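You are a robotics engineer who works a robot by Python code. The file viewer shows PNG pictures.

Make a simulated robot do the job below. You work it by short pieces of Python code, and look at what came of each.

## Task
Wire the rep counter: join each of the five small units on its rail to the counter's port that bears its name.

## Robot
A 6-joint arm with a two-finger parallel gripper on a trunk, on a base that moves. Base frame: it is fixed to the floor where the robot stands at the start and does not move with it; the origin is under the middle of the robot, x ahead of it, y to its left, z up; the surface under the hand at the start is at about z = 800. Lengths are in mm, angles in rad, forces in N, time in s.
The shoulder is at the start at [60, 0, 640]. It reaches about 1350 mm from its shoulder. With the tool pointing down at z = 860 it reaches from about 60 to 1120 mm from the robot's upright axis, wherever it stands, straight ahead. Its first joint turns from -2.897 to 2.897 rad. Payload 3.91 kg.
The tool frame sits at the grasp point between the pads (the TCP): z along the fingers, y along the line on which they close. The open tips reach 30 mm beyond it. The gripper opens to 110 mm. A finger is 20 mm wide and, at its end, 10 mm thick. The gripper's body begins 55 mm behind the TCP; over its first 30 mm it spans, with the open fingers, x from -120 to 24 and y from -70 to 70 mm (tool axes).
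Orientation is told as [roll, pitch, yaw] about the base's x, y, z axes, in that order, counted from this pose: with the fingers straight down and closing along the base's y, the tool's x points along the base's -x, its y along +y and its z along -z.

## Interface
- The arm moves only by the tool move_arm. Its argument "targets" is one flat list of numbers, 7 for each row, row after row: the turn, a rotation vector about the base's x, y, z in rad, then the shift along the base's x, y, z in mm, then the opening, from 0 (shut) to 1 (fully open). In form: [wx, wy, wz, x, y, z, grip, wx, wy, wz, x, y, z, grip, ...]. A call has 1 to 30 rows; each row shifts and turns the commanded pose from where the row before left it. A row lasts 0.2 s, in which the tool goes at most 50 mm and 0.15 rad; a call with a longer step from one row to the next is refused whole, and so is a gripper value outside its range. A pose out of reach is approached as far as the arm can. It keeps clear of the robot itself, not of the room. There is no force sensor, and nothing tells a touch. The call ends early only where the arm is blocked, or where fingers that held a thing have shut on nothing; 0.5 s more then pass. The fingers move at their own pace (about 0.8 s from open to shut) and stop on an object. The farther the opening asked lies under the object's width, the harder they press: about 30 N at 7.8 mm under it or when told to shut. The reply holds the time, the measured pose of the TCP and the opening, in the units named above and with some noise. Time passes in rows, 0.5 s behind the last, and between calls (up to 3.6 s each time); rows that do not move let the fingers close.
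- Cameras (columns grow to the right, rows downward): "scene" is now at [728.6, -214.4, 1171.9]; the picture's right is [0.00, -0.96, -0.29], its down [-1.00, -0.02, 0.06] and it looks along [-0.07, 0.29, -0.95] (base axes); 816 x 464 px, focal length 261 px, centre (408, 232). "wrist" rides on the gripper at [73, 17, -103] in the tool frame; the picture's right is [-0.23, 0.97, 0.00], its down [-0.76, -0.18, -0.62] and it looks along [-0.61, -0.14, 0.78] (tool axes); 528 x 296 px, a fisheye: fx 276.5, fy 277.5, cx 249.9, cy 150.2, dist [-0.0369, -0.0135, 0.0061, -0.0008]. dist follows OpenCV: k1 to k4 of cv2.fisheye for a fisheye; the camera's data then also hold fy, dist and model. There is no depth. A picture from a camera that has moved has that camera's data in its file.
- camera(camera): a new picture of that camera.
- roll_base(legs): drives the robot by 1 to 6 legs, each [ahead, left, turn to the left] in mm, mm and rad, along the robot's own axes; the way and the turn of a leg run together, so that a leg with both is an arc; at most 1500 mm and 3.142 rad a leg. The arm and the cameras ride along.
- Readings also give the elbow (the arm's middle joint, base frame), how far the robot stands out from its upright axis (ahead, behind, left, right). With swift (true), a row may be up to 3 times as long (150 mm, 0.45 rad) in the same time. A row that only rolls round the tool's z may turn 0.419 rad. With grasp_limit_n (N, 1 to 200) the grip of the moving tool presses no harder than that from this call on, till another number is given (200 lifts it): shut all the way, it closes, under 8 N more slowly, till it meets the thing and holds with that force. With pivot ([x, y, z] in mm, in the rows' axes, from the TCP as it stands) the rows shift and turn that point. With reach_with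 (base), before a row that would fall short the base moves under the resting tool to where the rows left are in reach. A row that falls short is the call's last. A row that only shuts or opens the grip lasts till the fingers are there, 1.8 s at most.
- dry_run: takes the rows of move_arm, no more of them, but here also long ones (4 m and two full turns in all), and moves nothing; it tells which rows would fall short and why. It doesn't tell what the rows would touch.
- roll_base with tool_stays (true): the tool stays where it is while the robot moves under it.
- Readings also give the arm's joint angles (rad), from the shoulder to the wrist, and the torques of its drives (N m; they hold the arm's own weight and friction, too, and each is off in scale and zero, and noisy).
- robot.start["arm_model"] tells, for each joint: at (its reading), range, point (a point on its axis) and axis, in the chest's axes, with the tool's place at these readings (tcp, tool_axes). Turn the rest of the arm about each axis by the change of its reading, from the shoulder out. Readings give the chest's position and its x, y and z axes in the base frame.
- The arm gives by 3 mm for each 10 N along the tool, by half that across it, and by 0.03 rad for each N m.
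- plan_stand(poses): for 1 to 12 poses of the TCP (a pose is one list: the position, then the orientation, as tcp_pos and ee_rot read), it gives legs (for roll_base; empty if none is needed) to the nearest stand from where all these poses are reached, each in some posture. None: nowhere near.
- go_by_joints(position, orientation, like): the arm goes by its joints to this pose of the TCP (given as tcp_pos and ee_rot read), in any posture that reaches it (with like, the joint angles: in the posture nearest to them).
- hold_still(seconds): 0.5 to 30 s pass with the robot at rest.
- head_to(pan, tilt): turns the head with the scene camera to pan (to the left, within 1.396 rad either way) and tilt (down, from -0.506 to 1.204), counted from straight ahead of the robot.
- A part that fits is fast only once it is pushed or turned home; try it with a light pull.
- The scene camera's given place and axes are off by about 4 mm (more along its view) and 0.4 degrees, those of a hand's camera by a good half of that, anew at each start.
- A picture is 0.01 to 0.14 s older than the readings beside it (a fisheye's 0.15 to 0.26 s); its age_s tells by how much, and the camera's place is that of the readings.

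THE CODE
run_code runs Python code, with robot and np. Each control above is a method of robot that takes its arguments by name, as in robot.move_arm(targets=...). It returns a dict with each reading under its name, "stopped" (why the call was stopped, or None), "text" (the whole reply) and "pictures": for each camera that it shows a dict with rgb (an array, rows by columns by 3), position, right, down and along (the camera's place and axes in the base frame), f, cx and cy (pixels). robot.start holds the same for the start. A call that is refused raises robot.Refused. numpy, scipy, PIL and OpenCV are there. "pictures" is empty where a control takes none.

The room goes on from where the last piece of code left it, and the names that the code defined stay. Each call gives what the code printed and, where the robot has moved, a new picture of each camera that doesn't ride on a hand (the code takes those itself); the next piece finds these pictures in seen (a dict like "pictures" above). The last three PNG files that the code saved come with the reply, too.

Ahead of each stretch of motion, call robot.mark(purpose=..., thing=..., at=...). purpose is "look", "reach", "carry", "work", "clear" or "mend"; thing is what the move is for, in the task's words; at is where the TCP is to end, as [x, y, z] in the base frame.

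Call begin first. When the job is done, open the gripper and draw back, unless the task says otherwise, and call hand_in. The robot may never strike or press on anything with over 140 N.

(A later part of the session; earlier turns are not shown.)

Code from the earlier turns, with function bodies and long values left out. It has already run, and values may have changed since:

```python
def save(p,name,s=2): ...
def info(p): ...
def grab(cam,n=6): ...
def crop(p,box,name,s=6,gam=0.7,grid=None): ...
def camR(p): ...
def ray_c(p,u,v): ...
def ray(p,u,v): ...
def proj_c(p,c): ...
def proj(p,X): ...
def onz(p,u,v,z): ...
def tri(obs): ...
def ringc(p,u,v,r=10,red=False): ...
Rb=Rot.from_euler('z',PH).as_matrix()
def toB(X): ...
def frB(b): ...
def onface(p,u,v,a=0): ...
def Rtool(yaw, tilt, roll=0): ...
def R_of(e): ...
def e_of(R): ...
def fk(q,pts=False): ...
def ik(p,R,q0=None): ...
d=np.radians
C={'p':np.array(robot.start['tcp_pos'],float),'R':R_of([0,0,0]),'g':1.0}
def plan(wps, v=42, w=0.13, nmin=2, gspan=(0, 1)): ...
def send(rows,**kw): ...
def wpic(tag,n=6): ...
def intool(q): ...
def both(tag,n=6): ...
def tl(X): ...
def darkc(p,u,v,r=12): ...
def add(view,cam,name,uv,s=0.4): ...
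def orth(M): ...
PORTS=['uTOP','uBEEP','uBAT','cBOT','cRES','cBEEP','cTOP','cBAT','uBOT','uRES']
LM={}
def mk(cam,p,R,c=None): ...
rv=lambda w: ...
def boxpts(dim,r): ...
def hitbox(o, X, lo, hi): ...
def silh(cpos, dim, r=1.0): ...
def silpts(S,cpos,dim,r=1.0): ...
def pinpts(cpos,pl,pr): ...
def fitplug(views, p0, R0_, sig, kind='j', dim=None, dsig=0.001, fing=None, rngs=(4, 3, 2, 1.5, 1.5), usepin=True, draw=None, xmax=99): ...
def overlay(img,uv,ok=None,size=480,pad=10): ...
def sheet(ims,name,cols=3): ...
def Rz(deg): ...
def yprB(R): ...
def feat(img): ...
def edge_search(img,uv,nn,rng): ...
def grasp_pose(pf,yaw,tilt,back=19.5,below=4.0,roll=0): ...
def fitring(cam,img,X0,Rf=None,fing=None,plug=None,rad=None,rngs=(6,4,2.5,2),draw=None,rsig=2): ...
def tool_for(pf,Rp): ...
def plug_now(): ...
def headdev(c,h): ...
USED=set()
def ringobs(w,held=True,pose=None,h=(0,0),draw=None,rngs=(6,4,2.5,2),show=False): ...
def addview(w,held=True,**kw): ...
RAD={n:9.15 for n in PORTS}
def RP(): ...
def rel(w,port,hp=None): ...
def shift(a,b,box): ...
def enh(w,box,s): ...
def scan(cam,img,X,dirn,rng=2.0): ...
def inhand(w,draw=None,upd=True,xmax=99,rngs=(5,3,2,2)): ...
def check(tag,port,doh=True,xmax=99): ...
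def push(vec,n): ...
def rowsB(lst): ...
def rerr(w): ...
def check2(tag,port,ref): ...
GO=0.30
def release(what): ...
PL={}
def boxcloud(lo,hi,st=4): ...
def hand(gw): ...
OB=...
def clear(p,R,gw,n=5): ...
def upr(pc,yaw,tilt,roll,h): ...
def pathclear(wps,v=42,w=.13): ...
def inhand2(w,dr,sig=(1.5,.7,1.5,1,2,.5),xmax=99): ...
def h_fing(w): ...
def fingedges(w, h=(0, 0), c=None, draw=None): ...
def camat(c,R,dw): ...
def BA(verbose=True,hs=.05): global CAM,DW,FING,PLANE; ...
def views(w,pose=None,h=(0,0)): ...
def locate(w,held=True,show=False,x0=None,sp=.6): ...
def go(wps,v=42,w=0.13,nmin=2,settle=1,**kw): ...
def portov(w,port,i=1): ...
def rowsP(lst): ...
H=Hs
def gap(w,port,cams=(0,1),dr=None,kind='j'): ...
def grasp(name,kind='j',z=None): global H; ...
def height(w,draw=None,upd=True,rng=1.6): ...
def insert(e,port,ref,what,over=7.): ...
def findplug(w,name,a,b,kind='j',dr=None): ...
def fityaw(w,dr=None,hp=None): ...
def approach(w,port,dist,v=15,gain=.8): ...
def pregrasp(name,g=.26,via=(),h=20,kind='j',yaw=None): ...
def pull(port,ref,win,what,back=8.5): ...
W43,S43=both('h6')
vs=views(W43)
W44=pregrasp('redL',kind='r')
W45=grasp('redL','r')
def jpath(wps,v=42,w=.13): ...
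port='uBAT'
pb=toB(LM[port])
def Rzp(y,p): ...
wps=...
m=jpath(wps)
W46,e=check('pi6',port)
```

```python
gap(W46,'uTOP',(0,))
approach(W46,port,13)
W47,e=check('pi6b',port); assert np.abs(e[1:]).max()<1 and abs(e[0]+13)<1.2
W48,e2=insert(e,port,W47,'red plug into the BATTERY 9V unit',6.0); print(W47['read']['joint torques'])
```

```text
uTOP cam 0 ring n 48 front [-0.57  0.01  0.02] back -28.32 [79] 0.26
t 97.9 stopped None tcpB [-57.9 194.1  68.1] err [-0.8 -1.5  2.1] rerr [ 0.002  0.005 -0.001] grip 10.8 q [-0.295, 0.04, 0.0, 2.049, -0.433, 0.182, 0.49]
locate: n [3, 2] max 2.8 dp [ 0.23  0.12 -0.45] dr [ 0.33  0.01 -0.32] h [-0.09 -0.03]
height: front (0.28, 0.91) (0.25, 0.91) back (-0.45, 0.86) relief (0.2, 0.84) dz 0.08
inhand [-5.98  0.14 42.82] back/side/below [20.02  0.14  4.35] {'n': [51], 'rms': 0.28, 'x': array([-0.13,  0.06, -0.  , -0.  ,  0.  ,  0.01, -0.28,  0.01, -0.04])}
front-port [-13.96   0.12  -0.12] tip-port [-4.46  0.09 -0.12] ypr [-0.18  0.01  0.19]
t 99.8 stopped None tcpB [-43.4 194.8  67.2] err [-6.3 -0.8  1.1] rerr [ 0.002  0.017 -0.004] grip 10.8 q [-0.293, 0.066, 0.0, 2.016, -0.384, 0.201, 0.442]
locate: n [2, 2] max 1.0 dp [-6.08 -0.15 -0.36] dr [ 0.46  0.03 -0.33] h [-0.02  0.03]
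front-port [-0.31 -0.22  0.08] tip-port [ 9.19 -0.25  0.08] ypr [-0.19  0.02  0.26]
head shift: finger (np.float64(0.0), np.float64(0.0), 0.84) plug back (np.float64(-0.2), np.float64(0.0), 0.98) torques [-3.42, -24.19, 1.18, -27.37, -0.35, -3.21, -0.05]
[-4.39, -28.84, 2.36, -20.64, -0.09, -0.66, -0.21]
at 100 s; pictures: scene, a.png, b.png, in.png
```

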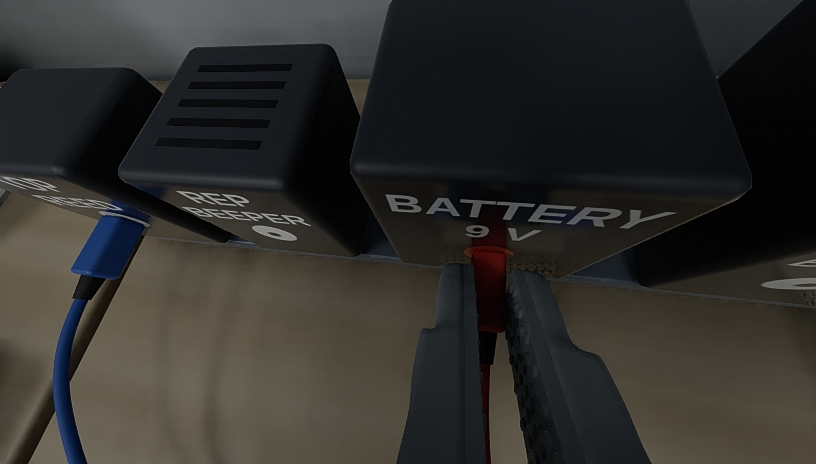

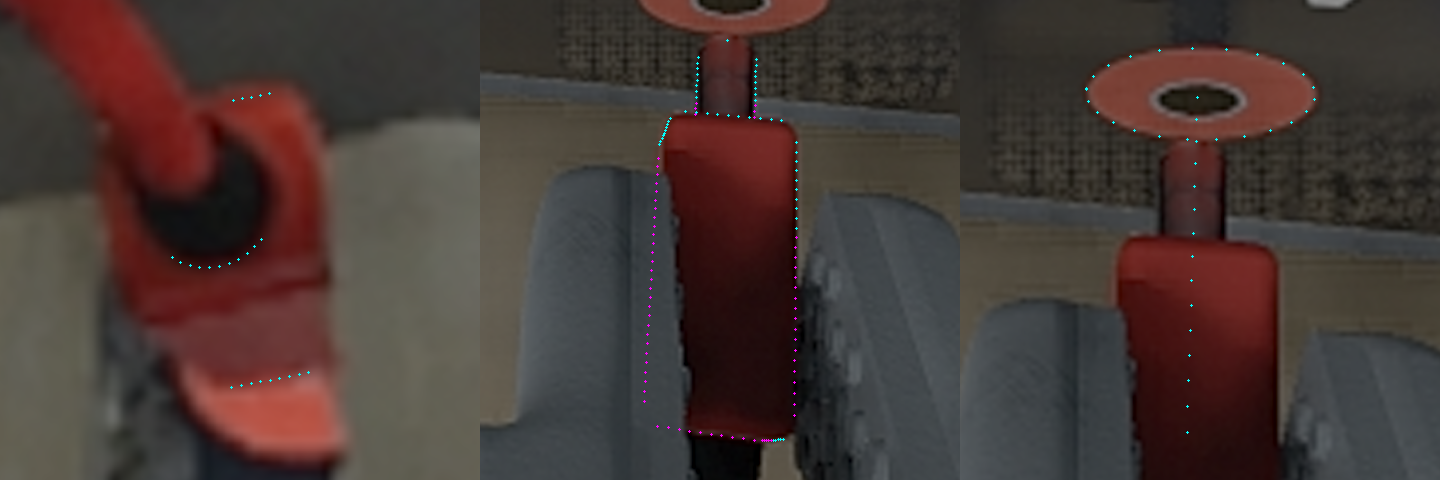

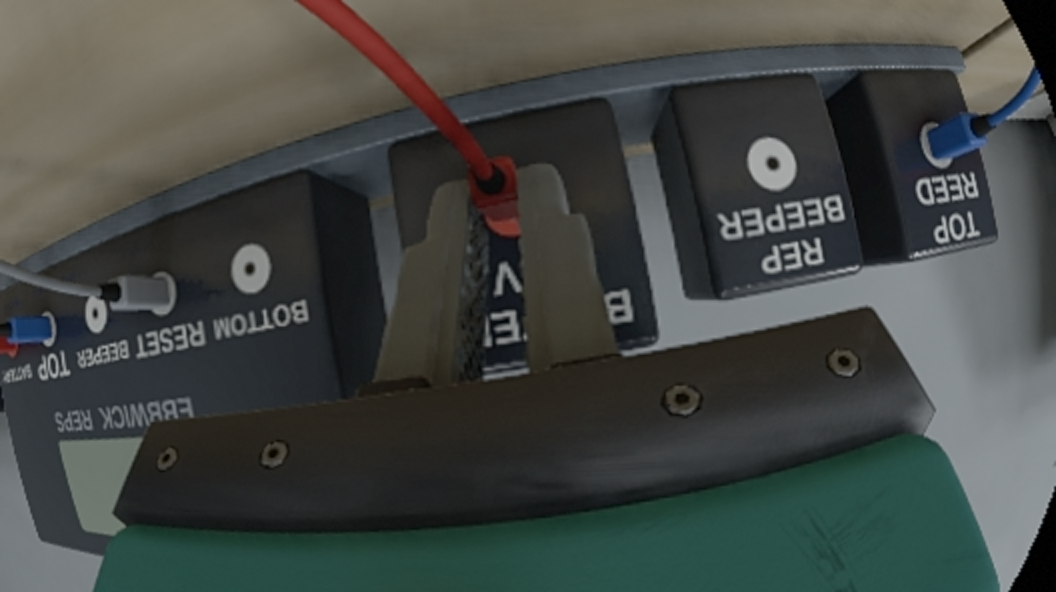

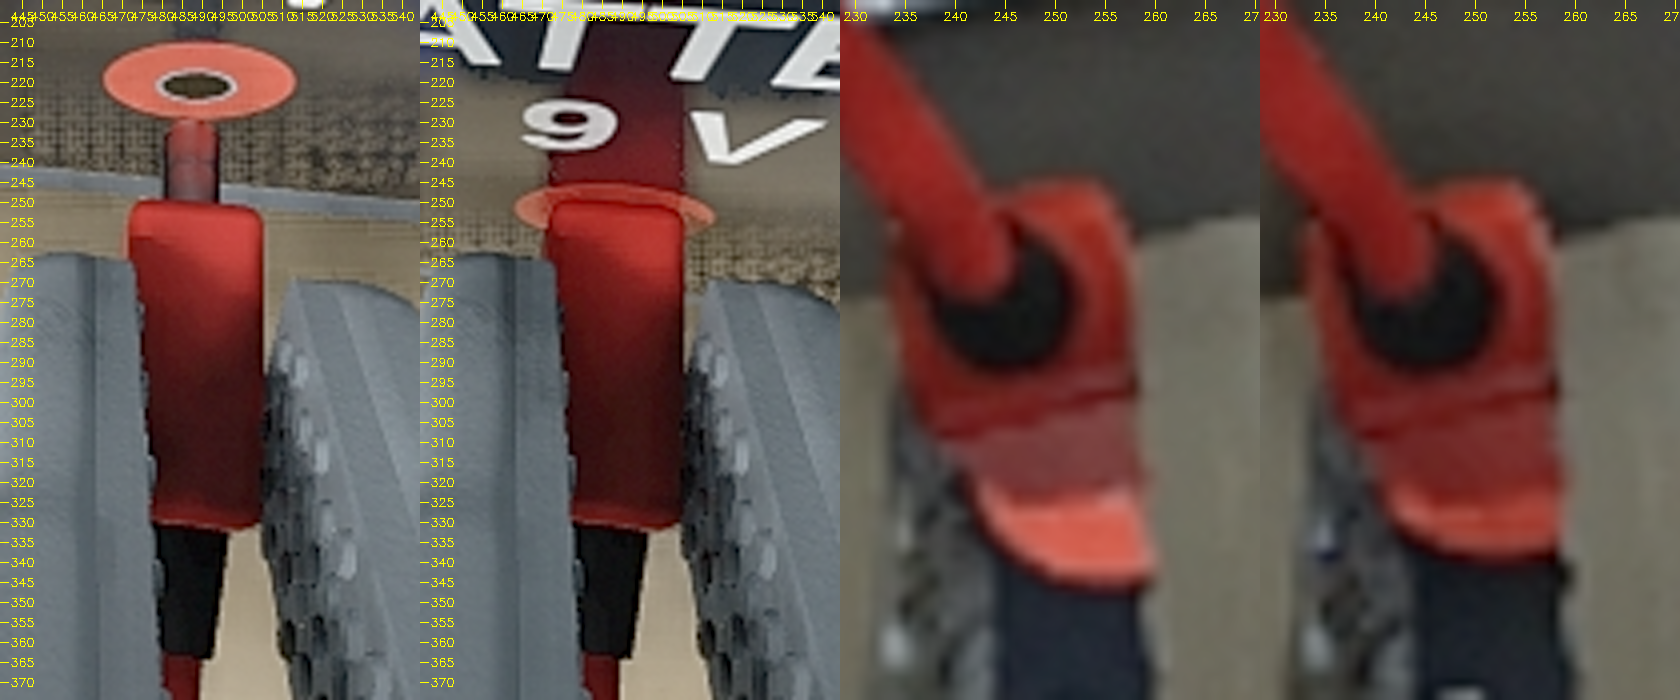

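```python
W49,e3=pull(port,W47,W48,'red plug in BATTERY 9V',7.3)
assert abs(e3[0]-e2[0])<.5
w0=release('red plug in the BATTERY 9V unit')
robot.mark(purpose='reach',thing='left plug of the yellow lead',at=[float(x) for x in frB((-283,347,27))])
wps=[(w0[0],Rtool(0,d(46)),GO),(frB((-130,235,128)),Rtool(d(20),d(36)),GO),(frB((-280,330,112)),Rtool(d(88),d(40)),GO)]; assert pathclear(wps)>3
m=jpath(wps); print(m); assert m<.5
go(wps,settle=1)
W50,S50=both('h7'); crop(W50,(0,0,528,296),'a.png',2,grid=50)
```

```text
t 100.9 stopped None tcpB [-43.7 195.1  65.9] err [ 0.7 -0.4 -0.2] rerr [ 0.004  0.002 -0.001] grip 10.8 q [-0.293, 0.061, 0.0, 2.026, -0.422, 0.182, 0.48]
locate: n [2, 2] max 1.3 dp [ 1.32 -0.13 -0.55] dr [ 0.6   0.03 -0.22] h [-0.08 -0.03]
front-port [-0.21 -0.16 -0.11] tip-port [ 9.29 -0.19 -0.11] ypr [-0.13  0.01  0.35]
head shift: finger (np.float64(0.0), np.float64(0.0), 0.84) plug back (np.float64(-0.2), np.float64(0.0), 0.98) torques [-4.53, -29.53, 1.73, -19.25, -0.12, -0.36, -0.06]
t 101.5 stopped None tcpB [-45.4 194.9  66.2] err [-1.  -0.7  0.1] rerr [ 0.004  0.002 -0.001] grip 32.8 q [-0.293, 0.059, 0.0, 2.028, -0.424, 0.18, 0.482]
15 rows; clearance [9.3, 22.6, 44.7, 63.0, 80.6, 96.8, 99.1, 98.9, 98.5, 97.8, 96.7, 95.0, 92.7, 89.6, 85.7, 83.9] (9.3, 'tips', 'uBAT')
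J4 [-0.43 -0.29 -0.09  0.09  0.19  0.28  0.4   0.49  0.57  0.63  0.68  0.71  0.74  0.75  0.76  0.76] 
J5 [0.18 0.26 0.38 0.47 0.56 0.64 0.67 0.72 0.77 0.83 0.89 0.96 1.03 1.09 1.15 1.18]
0.2465047973589647
t 105.0 stopped None tcpB [-279.9  329.8  113.8] err [ 0.1 -0.2  1.8] rerr [ 0.004  0.001 -0.002] grip 32.8 q [-0.316, -0.117, 0.0, 2.072, 0.759, 1.18, -1.71]
at 105 s; pictures: scene, pu.png, a.png
```

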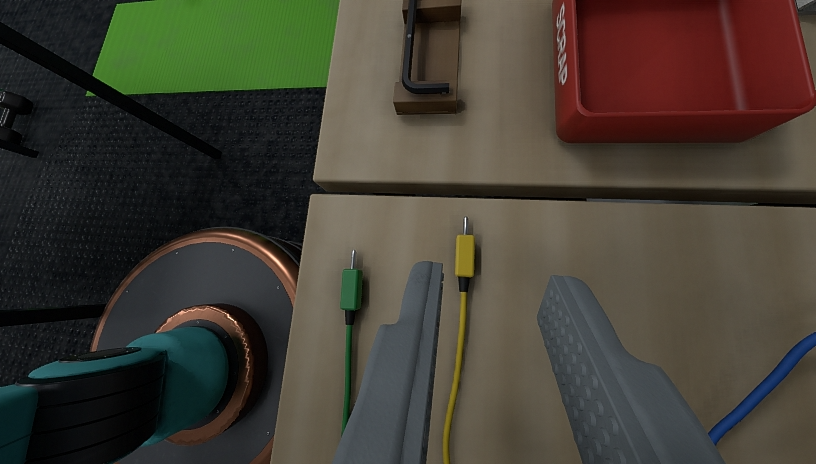

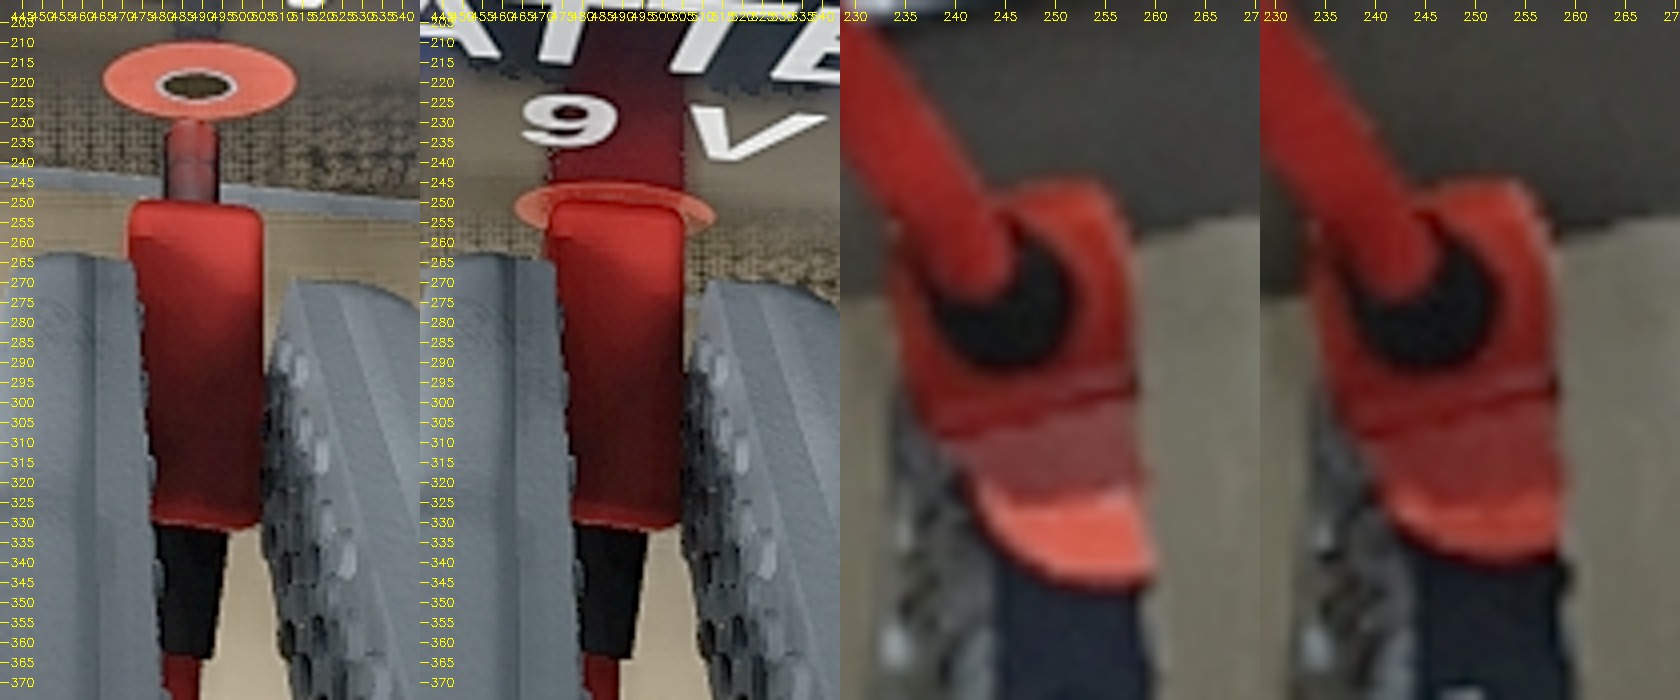

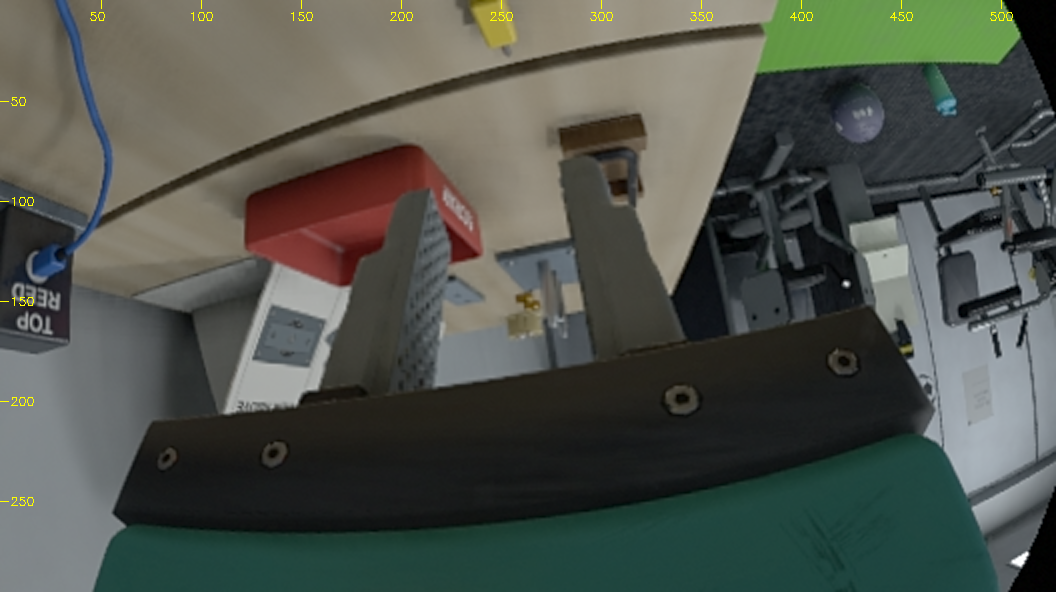

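```python
findplug(W50,'yellowL',(465.5,235),(464.5,277))
W51=pregrasp('yellowL'); assert W51['ok']
PL['yellowL']=(PL['yellowL'][0]-PL['yellowL'][1][:,0]*.3,PL['yellowL'][1])
W52=grasp('yellowL'); print(W52['read']['grip_width'])
```

```text
yellowL [-284.168  383.333    3.759] [92.56  -0.09  -0.161] {'n': [105, 74], 'rms': 0.44, 'x': array([-0.4 ,  1.58, -0.54, -0.16, -0.09,  1.46,  0.03, -0.21, -0.02])}
3 rows; clearance [83.9, 67.4, 34.6, 21.6] (21.6, 'tips', 'table')
t 106.3 stopped None tcpB [-283.   345.9   48.3] err [-0.4 -0.9  1.3] rerr [-0.002  0.004  0.004] grip 30.0 q [-0.293, -0.037, 0.0, 2.176, 0.99, 1.189, -2.004]
yellowL [-283.009  384.338    5.364] [89.845  0.04   0.138] {'n': [112, 87], 'rms': 0.45, 'x': array([ 0.95, -1.2 ,  1.6 ,  0.14,  0.04, -2.72, -0.05,  0.2 , -0.01])}
t 108.0 stopped None tcpB [-285.2  346.7   28.2] err [-2.1 -0.8  0.8] rerr [-0.     0.003 -0.003] grip 11.1 q [-0.297, -0.035, 0.0, 2.217, 1.026, 1.127, -2.018]
inhand [-5.83 -0.05 43.35] back/side/below [20.33 -0.05  3.9 ] {'n': [61], 'rms': 0.39, 'x': array([ 0.63, -0.05,  0.  ,  0.  ,  0.  ,  0.05,  0.43,  0.44,  0.12])}
height: front (2.12, 0.89) (-0.55, 0.69) back (1.6, 0.88) relief (2.05, 0.84) dz 1.97
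inhand [-7.01  0.29 41.68] back/side/below [19.78  0.29  5.87] {'n': [55], 'rms': 0.32, 'x': array([-0.56,  0.33,  0.  ,  0.  ,  0.  ,  0.06,  0.02,  0.24,  0.05])}
11.1
at 108 s; pictures: scene, c.png, a.png, b.png
```

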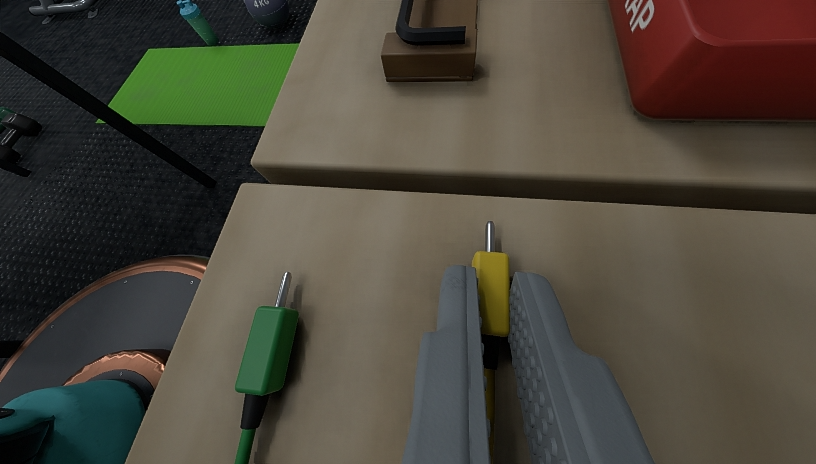

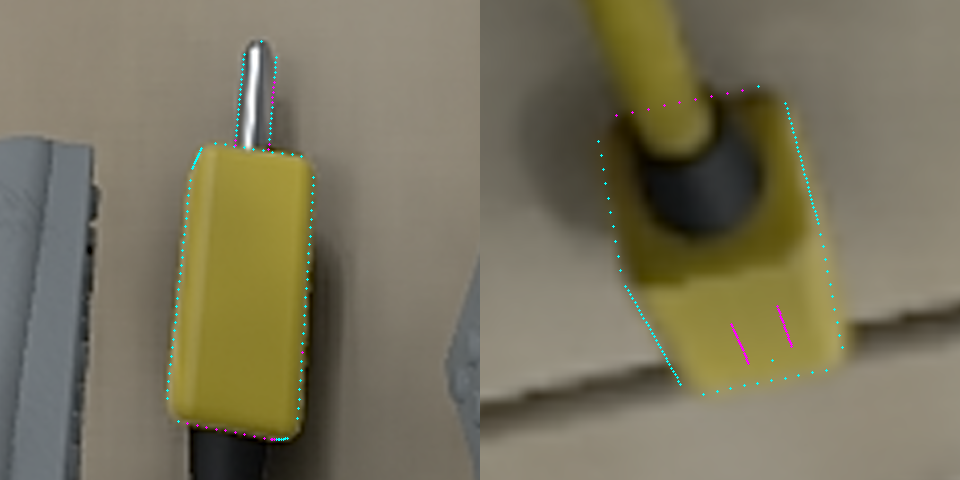

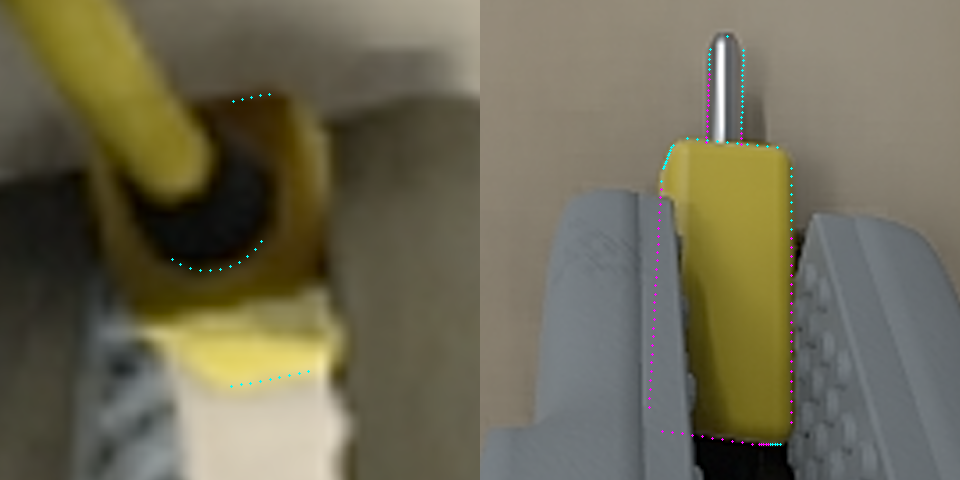

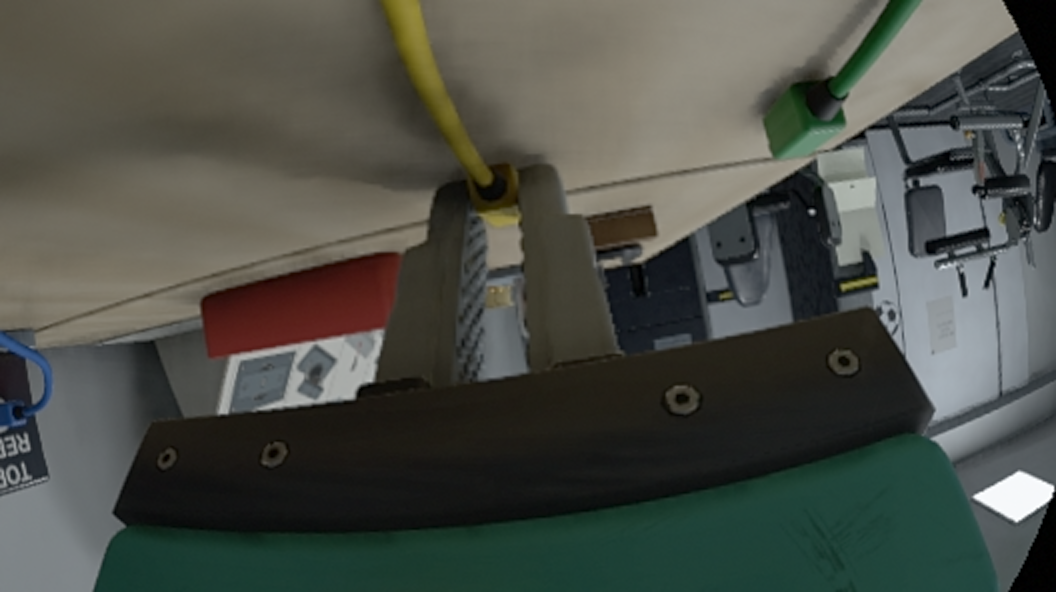

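```python
port='uBEEP'; pb=toB(LM[port])
robot.mark(purpose='carry',thing='yellow plug to the REP BEEPER unit',at=[float(x) for x in tool_for(LM[port],RP())[0]])
wps=[(*tool_for(frB((-276,378,36)),Rzp(84,2)),0),(*tool_for(frB((-185,335,60)),Rzp(42,10)),0),(*tool_for(frB((-92,pb[1]+10,55)),Rzp(4,9)),0),(*tool_for(LM[port]+RP()@[-40,0,0],RP()),0)]
assert pathclear(wps)>0
m=jpath(wps); print(m); assert m<.45
go(wps,settle=3)
W53,e=check('pi7',port); fityaw(W53);
```

```text
14 rows; clearance [2.0, 23.7, 38.7, 46.5, 52.3, 56.2, 58.3, 59.0, 58.8, 58.3, 57.3, 55.8, 53.8, 44.7, 38.8] (2.0, 'tips', 'table')
J4 [ 1.03  1.    0.99  0.96  0.93  0.87  0.78  0.66  0.56  0.39  0.18 -0.08 -0.32 -0.66 -0.89] 
J5 [1.13 1.1  1.03 0.94 0.85 0.76 0.68 0.6  0.52 0.45 0.4  0.39 0.41 0.3  0.26]
0.36416495841108465
t 111.7 stopped None tcpB [-82.8 286.   64.7] err [0.3 1.1 0.5] rerr [-0.003 -0.003  0.004] grip 11.0 q [-0.463, 0.028, 0.0, 2.07, -0.901, 0.262, 1.047]
locate: n [1, 2] max 0.7 dp [ 0.81  1.28 -0.24] dr [0.03 0.   0.31] h [-0.01 -0.  ]
height: front (0.02, 0.9) (-0.0, 0.81) back (-0.5, 0.87) relief (-0.05, 0.92) dz -0.13
inhand [-6.82  0.19 41.65] back/side/below [19.64  0.19  5.75] {'n': [66], 'rms': 0.2, 'x': array([-0.14, -0.12, -0.  ,  0.  ,  0.  ,  0.09, -0.24,  0.13,  0.02])}
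front-port [-39.33   1.29  -0.37] tip-port [-25.33   1.34  -0.37] ypr [0.18 0.   0.02]
pi7 yaw 0.84 [19.71  0.15  5.75] 0.23
at 112 s; pictures: scene, a.png, b.png
```

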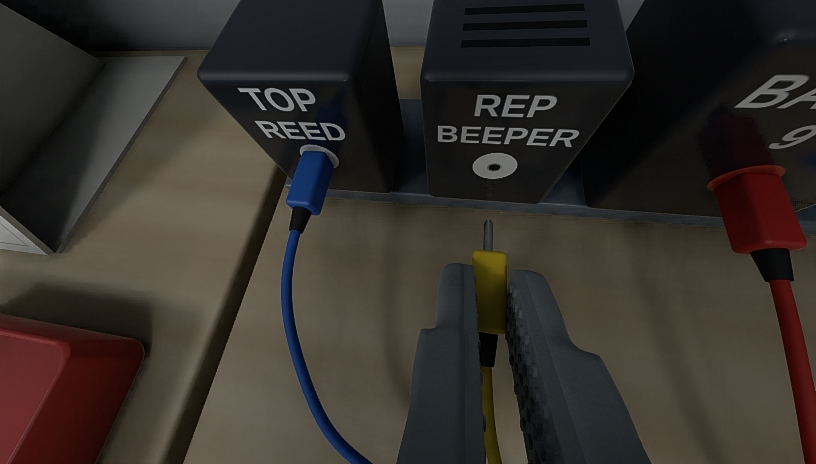

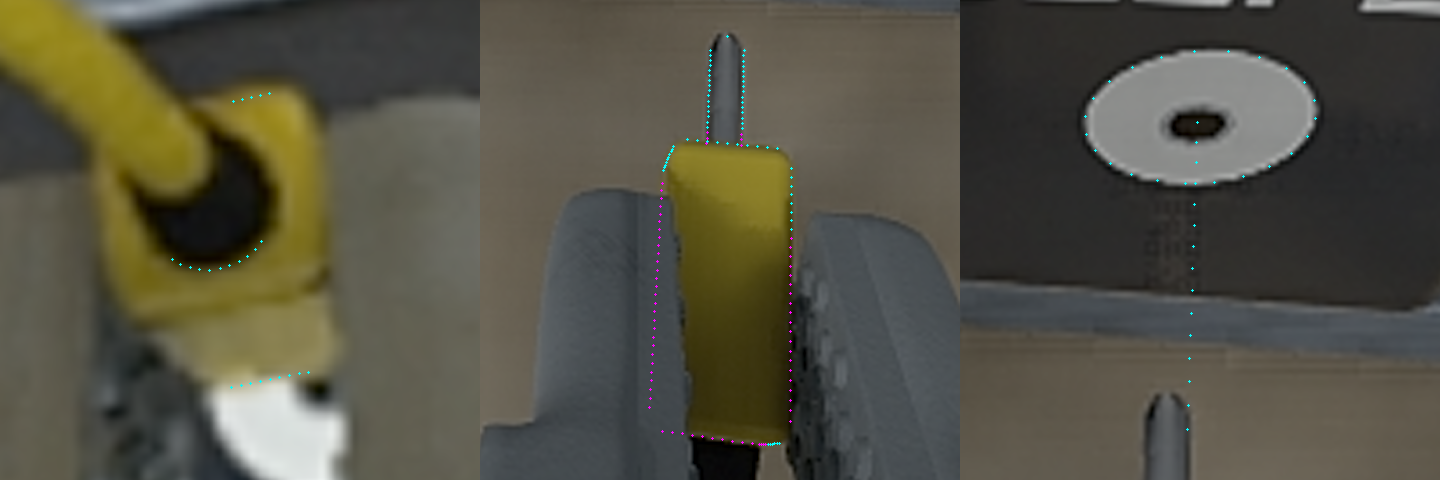

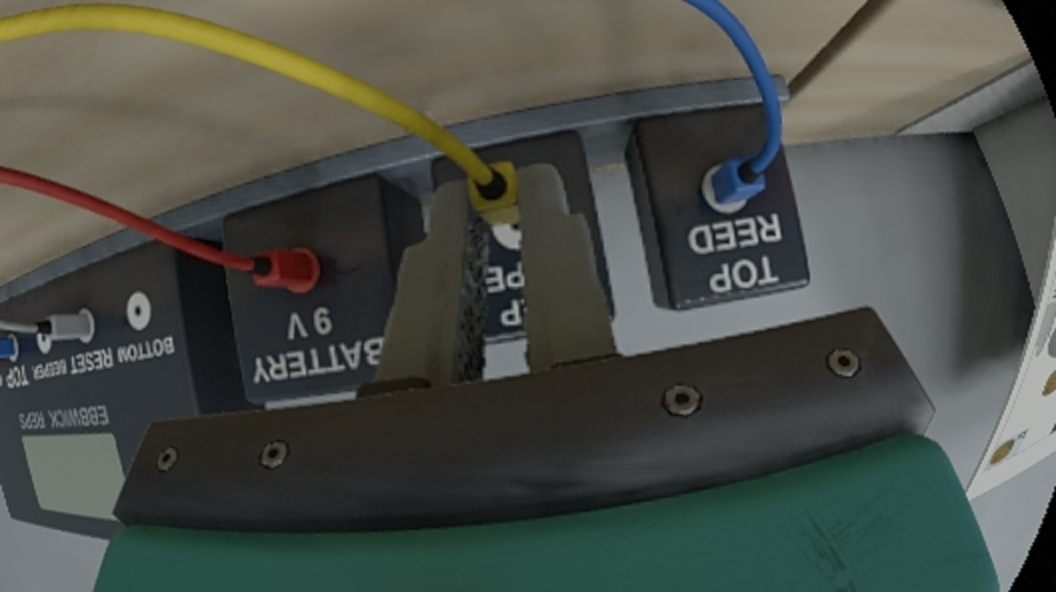

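```python
def ringobs(w,held=True,pose=None,h=(0,0),draw=None,rngs=(6,4,2.5,2),show=False):
    pose=pose or (w['Cp'],w['CR']); out=[]; gw=w['read']['grip_width']
    for cm,(cam,img) in zip(('SB','W'),views(w,pose,h)):
        for n in PORTS:
            uv=proj(cam,LM[n]); v=LM[n]-cam['position']
            if v@cam['along']<20 or not(8<uv[0]<img.shape[1]-8 and 6<uv[1]<img.shape[0]-6) or abs(v@Rb[:,0])/np.linalg.norm(v)<0.2: continue
            if cm=='W' and uv[1]>205-(uv[0]-75)*0.155 and 55<uv[0]<470: continue
            us=n in USED
            if us and (rngs[0]>4 or 'BAT' in n or 'RES' in n): continue
            f=fitring(cam,img,LM[n],fing=(*pose,gw),plug=(LM[n],RP()) if us else ((pose[0]+pose[1]@H['p'],pose[1]@H['R']) if held else None),rad=RAD[n],rsig=.03 if us else .3,draw=draw,rngs=rngs)
            if f is None: continue
            good=f['n']>=40 and f['rms']<0.22 and abs(f['r']-RAD[n])<0.7
            if show: print(cm,n,f,good)
            if good: out.append((cm,n,f['uv'],0.15 if f['n']>70 and not us else 0.3))
    return out
gap(W53,'uTOP',(0,)); gap(W53,'uBAT',(0,))
locate(W53,show=True); rel(W53,port)
approach(W53,port,17)
W54,e=check('pi7b',port)
```

```text
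uTOP cam 0 ring n 43 front [-0.55  0.02  0.01] back -28.29 [79] 0.35
uBAT cam 0 ring n 42 front [-0.33  0.   -0.  ] back -28.01 [80] 0.24
SB uTOP {'uv': array([319.326, 157.038]), 'r': np.float64(9.14), 'n': 43, 'rms': 0.11, 'sh': array([ 0.09, -0.1 ])} True
SB uBEEP {'uv': array([493.89 , 166.356]), 'r': np.float64(9.14), 'n': 88, 'rms': 0.13, 'sh': array([-0., -0.])} True
W uTOP {'uv': array([362.442,  93.793]), 'r': np.float64(9.15), 'n': 47, 'rms': 0.1, 'sh': array([ 0.32, -0.05])} True
W uBEEP {'uv': array([258.07 , 111.639]), 'r': np.float64(9.13), 'n': 18, 'rms': 0.1, 'sh': array([ 0.13, -0.01])} False
W cBOT {'uv': array([ 68.771, 155.026]), 'r': np.float64(9.07), 'n': 88, 'rms': 0.07, 'sh': array([0.12, 0.02])} True
W cBEEP {'uv': array([ 21.468, 168.545]), 'r': np.float64(8.97), 'n': 53, 'rms': 0.21, 'sh': array([-0.07, -0.  ])} True
locate: n [2, 3] max 0.9 dp [ 0.73  1.3  -0.26] dr [0.01 0.01 0.35] h [0.01 0.02]
front-port [-39.4    1.32  -0.39] tip-port [-25.4    1.37  -0.39] ypr [0.2  0.   0.01]
t 113.5 stopped None tcpB [-61.1 284.   66.7] err [-0.7  0.   2.2] rerr [-0.004 -0.003  0.003] grip 11.0 q [-0.449, 0.061, 0.0, 2.03, -0.857, 0.258, 0.995]
locate: n [2, 2] max 1.5 dp [0.39 0.23 0.1 ] dr [ 0.01 -0.02  0.4 ] h [0.04 0.03]
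height: front (0.15, 0.94) (0.15, 0.93) back (-0.3, 0.91) relief (0.1, 0.92) dz 0.03
inhand [-6.97  0.1  41.78] back/side/below [19.83  0.1   5.77] {'n': [66], 'rms': 0.4, 'x': array([ 0.19, -0.09, -0.  , -0.  ,  0.  ,  0.03, -0.16,  0.26, -0.01])}
front-port [-17.    -0.86   0.34] tip-port [-3.   -0.8   0.34] ypr [ 0.23 -0.01  0.01]
at 114 s; pictures: scene, a.png, b.png
```

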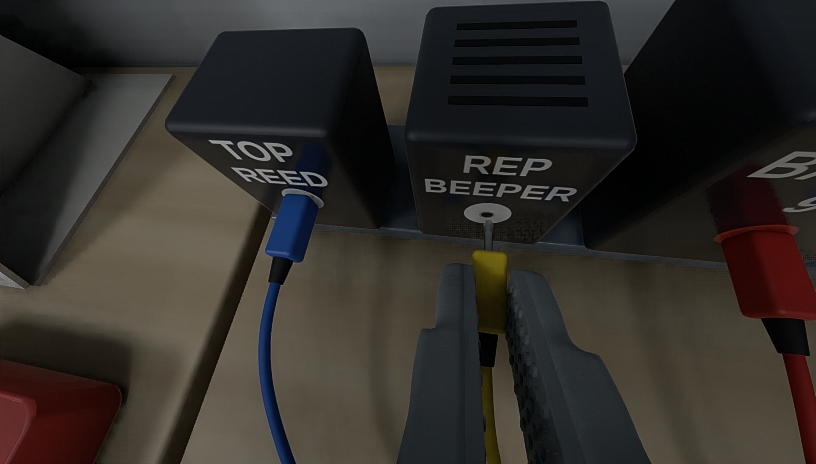

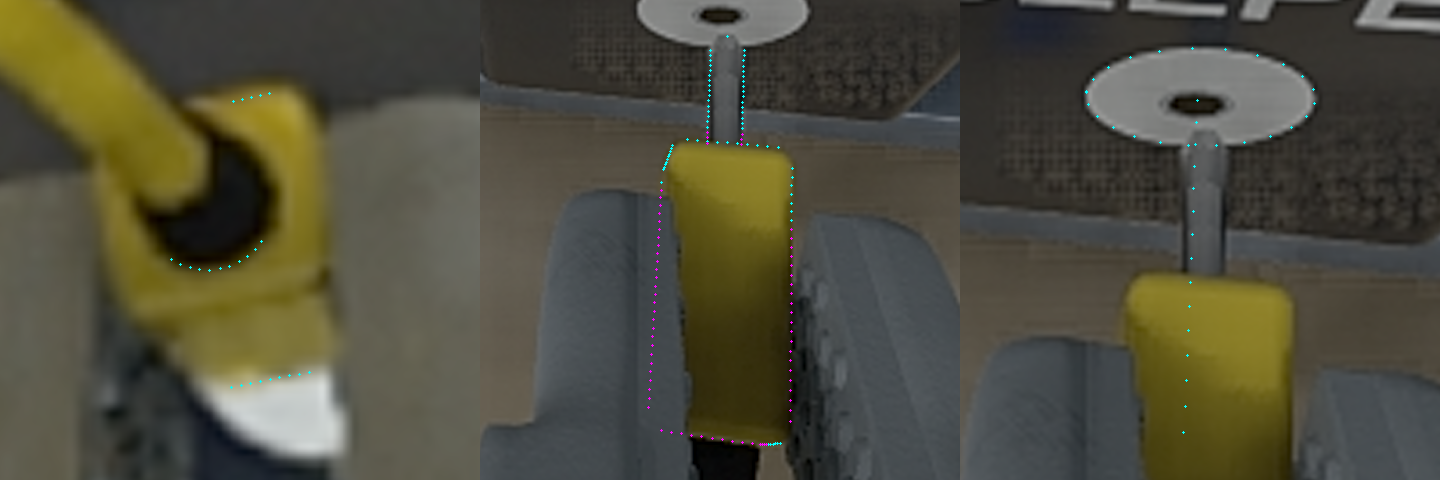

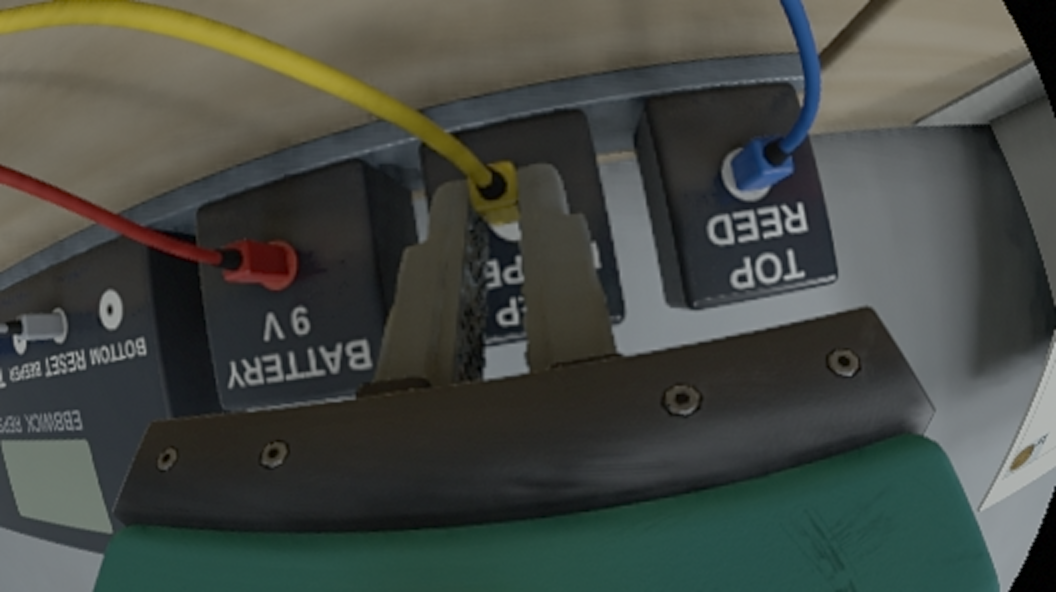

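```python
W55,e2=insert(e*[1,.85,1],port,W54,'yellow plug into the REP BEEPER unit',6.2); print(W54['read']['joint torques'])
```

```text
t 115.4 stopped None tcpB [-44.2 284.7  66.5] err [-6.9 -0.1  2.3] rerr [-0.003  0.012  0.002] grip 11.0 q [-0.442, 0.091, 0.0, 1.991, -0.784, 0.269, 0.92]
locate: n [2, 2] max 0.4 dp [-5.86  0.51  0.23] dr [-0.05 -0.02  0.14] h [ 0.02 -0.  ]
front-port [-0.05  0.07  0.13] tip-port [13.95  0.09  0.13] ypr [ 0.08 -0.01 -0.03]
head shift: finger (np.float64(0.0), np.float64(0.0), 0.76) plug back (np.float64(-0.2), np.float64(0.0), 0.97) torques [-1.8, -27.67, 1.94, -27.85, -0.89, -2.2, -0.27]
[-3.54, -31.27, 2.34, -21.21, -0.35, -0.65, -0.1]
at 115 s; pictures: scene, in.png
```

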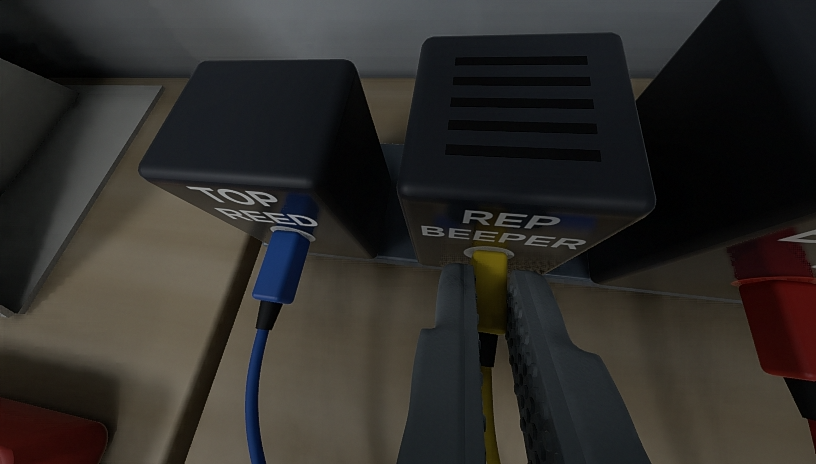

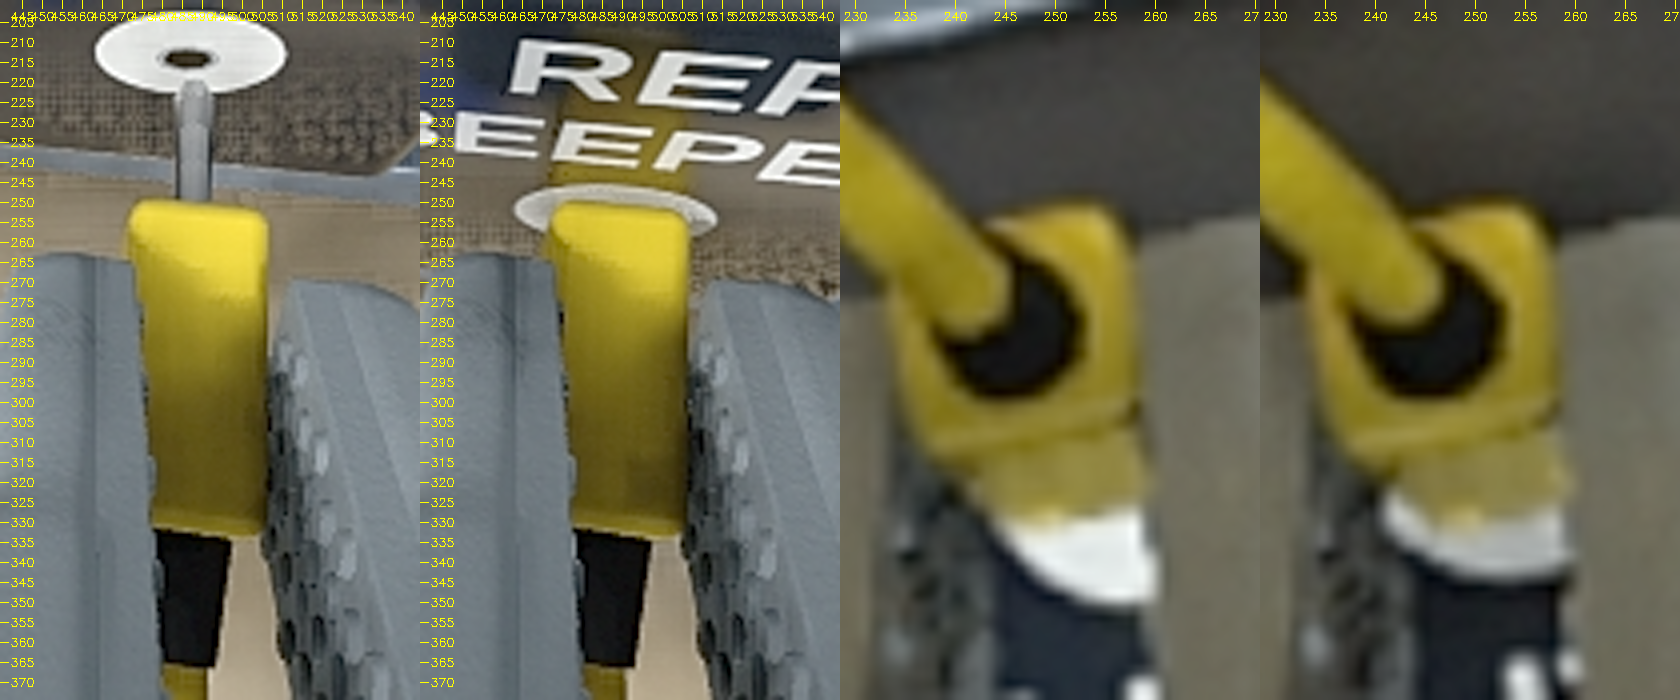

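```python
W56,e3=pull(port,W54,W55,'yellow plug in REP BEEPER',7.5)
assert abs(e3[0]-e2[0])<.5
w0=release('yellow plug in the REP BEEPER unit')
robot.mark(purpose='reach',thing='right plug of the yellow lead',at=[float(x) for x in frB((-270,-170,27))])
wps=[(w0[0],Rtool(0,d(47)),GO),(frB((-160,90,150)),Rtool(d(-40),d(34)),GO),(frB((-262,-165,160)),Rtool(d(-92),d(26)),GO)]; assert pathclear(wps)>3
m=jpath(wps); print(m); assert m<.5
go(wps,settle=1)
W57,S57=both('h8'); crop(W57,(0,0,528,296),'a.png',2,grid=50); crop(S57,(0,0,816,464),'b.png',2,grid=50)
```

```text
t 116.5 stopped None tcpB [-44.2 284.5  65.2] err [ 0.5 -0.3  1. ] rerr [-0.002 -0.004  0.004] grip 11.0 q [-0.442, 0.086, 0.0, 2.0, -0.833, 0.251, 0.967]
locate: n [2, 2] max 0.2 dp [1.55 0.28 0.13] dr [ 0.17 -0.01  0.59] h [0. 0.]
front-port [-0.14  0.02  0.03] tip-port [13.86  0.1   0.03] ypr [ 0.34 -0.01  0.1 ]
head shift: finger (np.float64(0.0), np.float64(0.0), 0.75) plug back (np.float64(-0.2), np.float64(0.0), 0.97) torques [-2.0, -31.78, 2.01, -18.55, -0.43, 0.16, -0.04]
t 117.4 stopped None tcpB [-45.7 284.7  66. ] err [-1.  -0.1  1.8] rerr [-0.003 -0.004 -0.003] grip 33.1 q [-0.443, 0.086, 0.0, 2.002, -0.85, 0.26, 0.988]
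15 rows; clearance [9.5, 23.5, 44.6, 62.3, 76.8, 91.2, 101.5, 104.2, 116.1, 124.3, 126.0, 127.4, 128.5, 129.4, 129.9, 130.0] (9.5, 'tips', 'uBEEP')
J4 [-0.83 -0.65 -0.57 -0.59 -0.58 -0.55 -0.53 -0.52 -0.51 -0.51 -0.5  -0.5  -0.49 -0.48 -0.46 -0.46] 
J5 [0.26 0.31 0.43 0.55 0.64 0.72 0.8  0.87 0.92 0.97 1.01 1.06 1.1  1.14 1.18 1.2 ]
0.18388542470191105
t 121.5 stopped None tcpB [-262.6 -167.5  160.5] err [-0.6 -2.5  0.5] rerr [-0.     0.    -0.001] grip 33.1 q [0.192, -0.04, 0.0, 1.855, -0.457, 1.197, 1.361]
at 122 s; pictures: scene, pu.png, a.png, b.png
```

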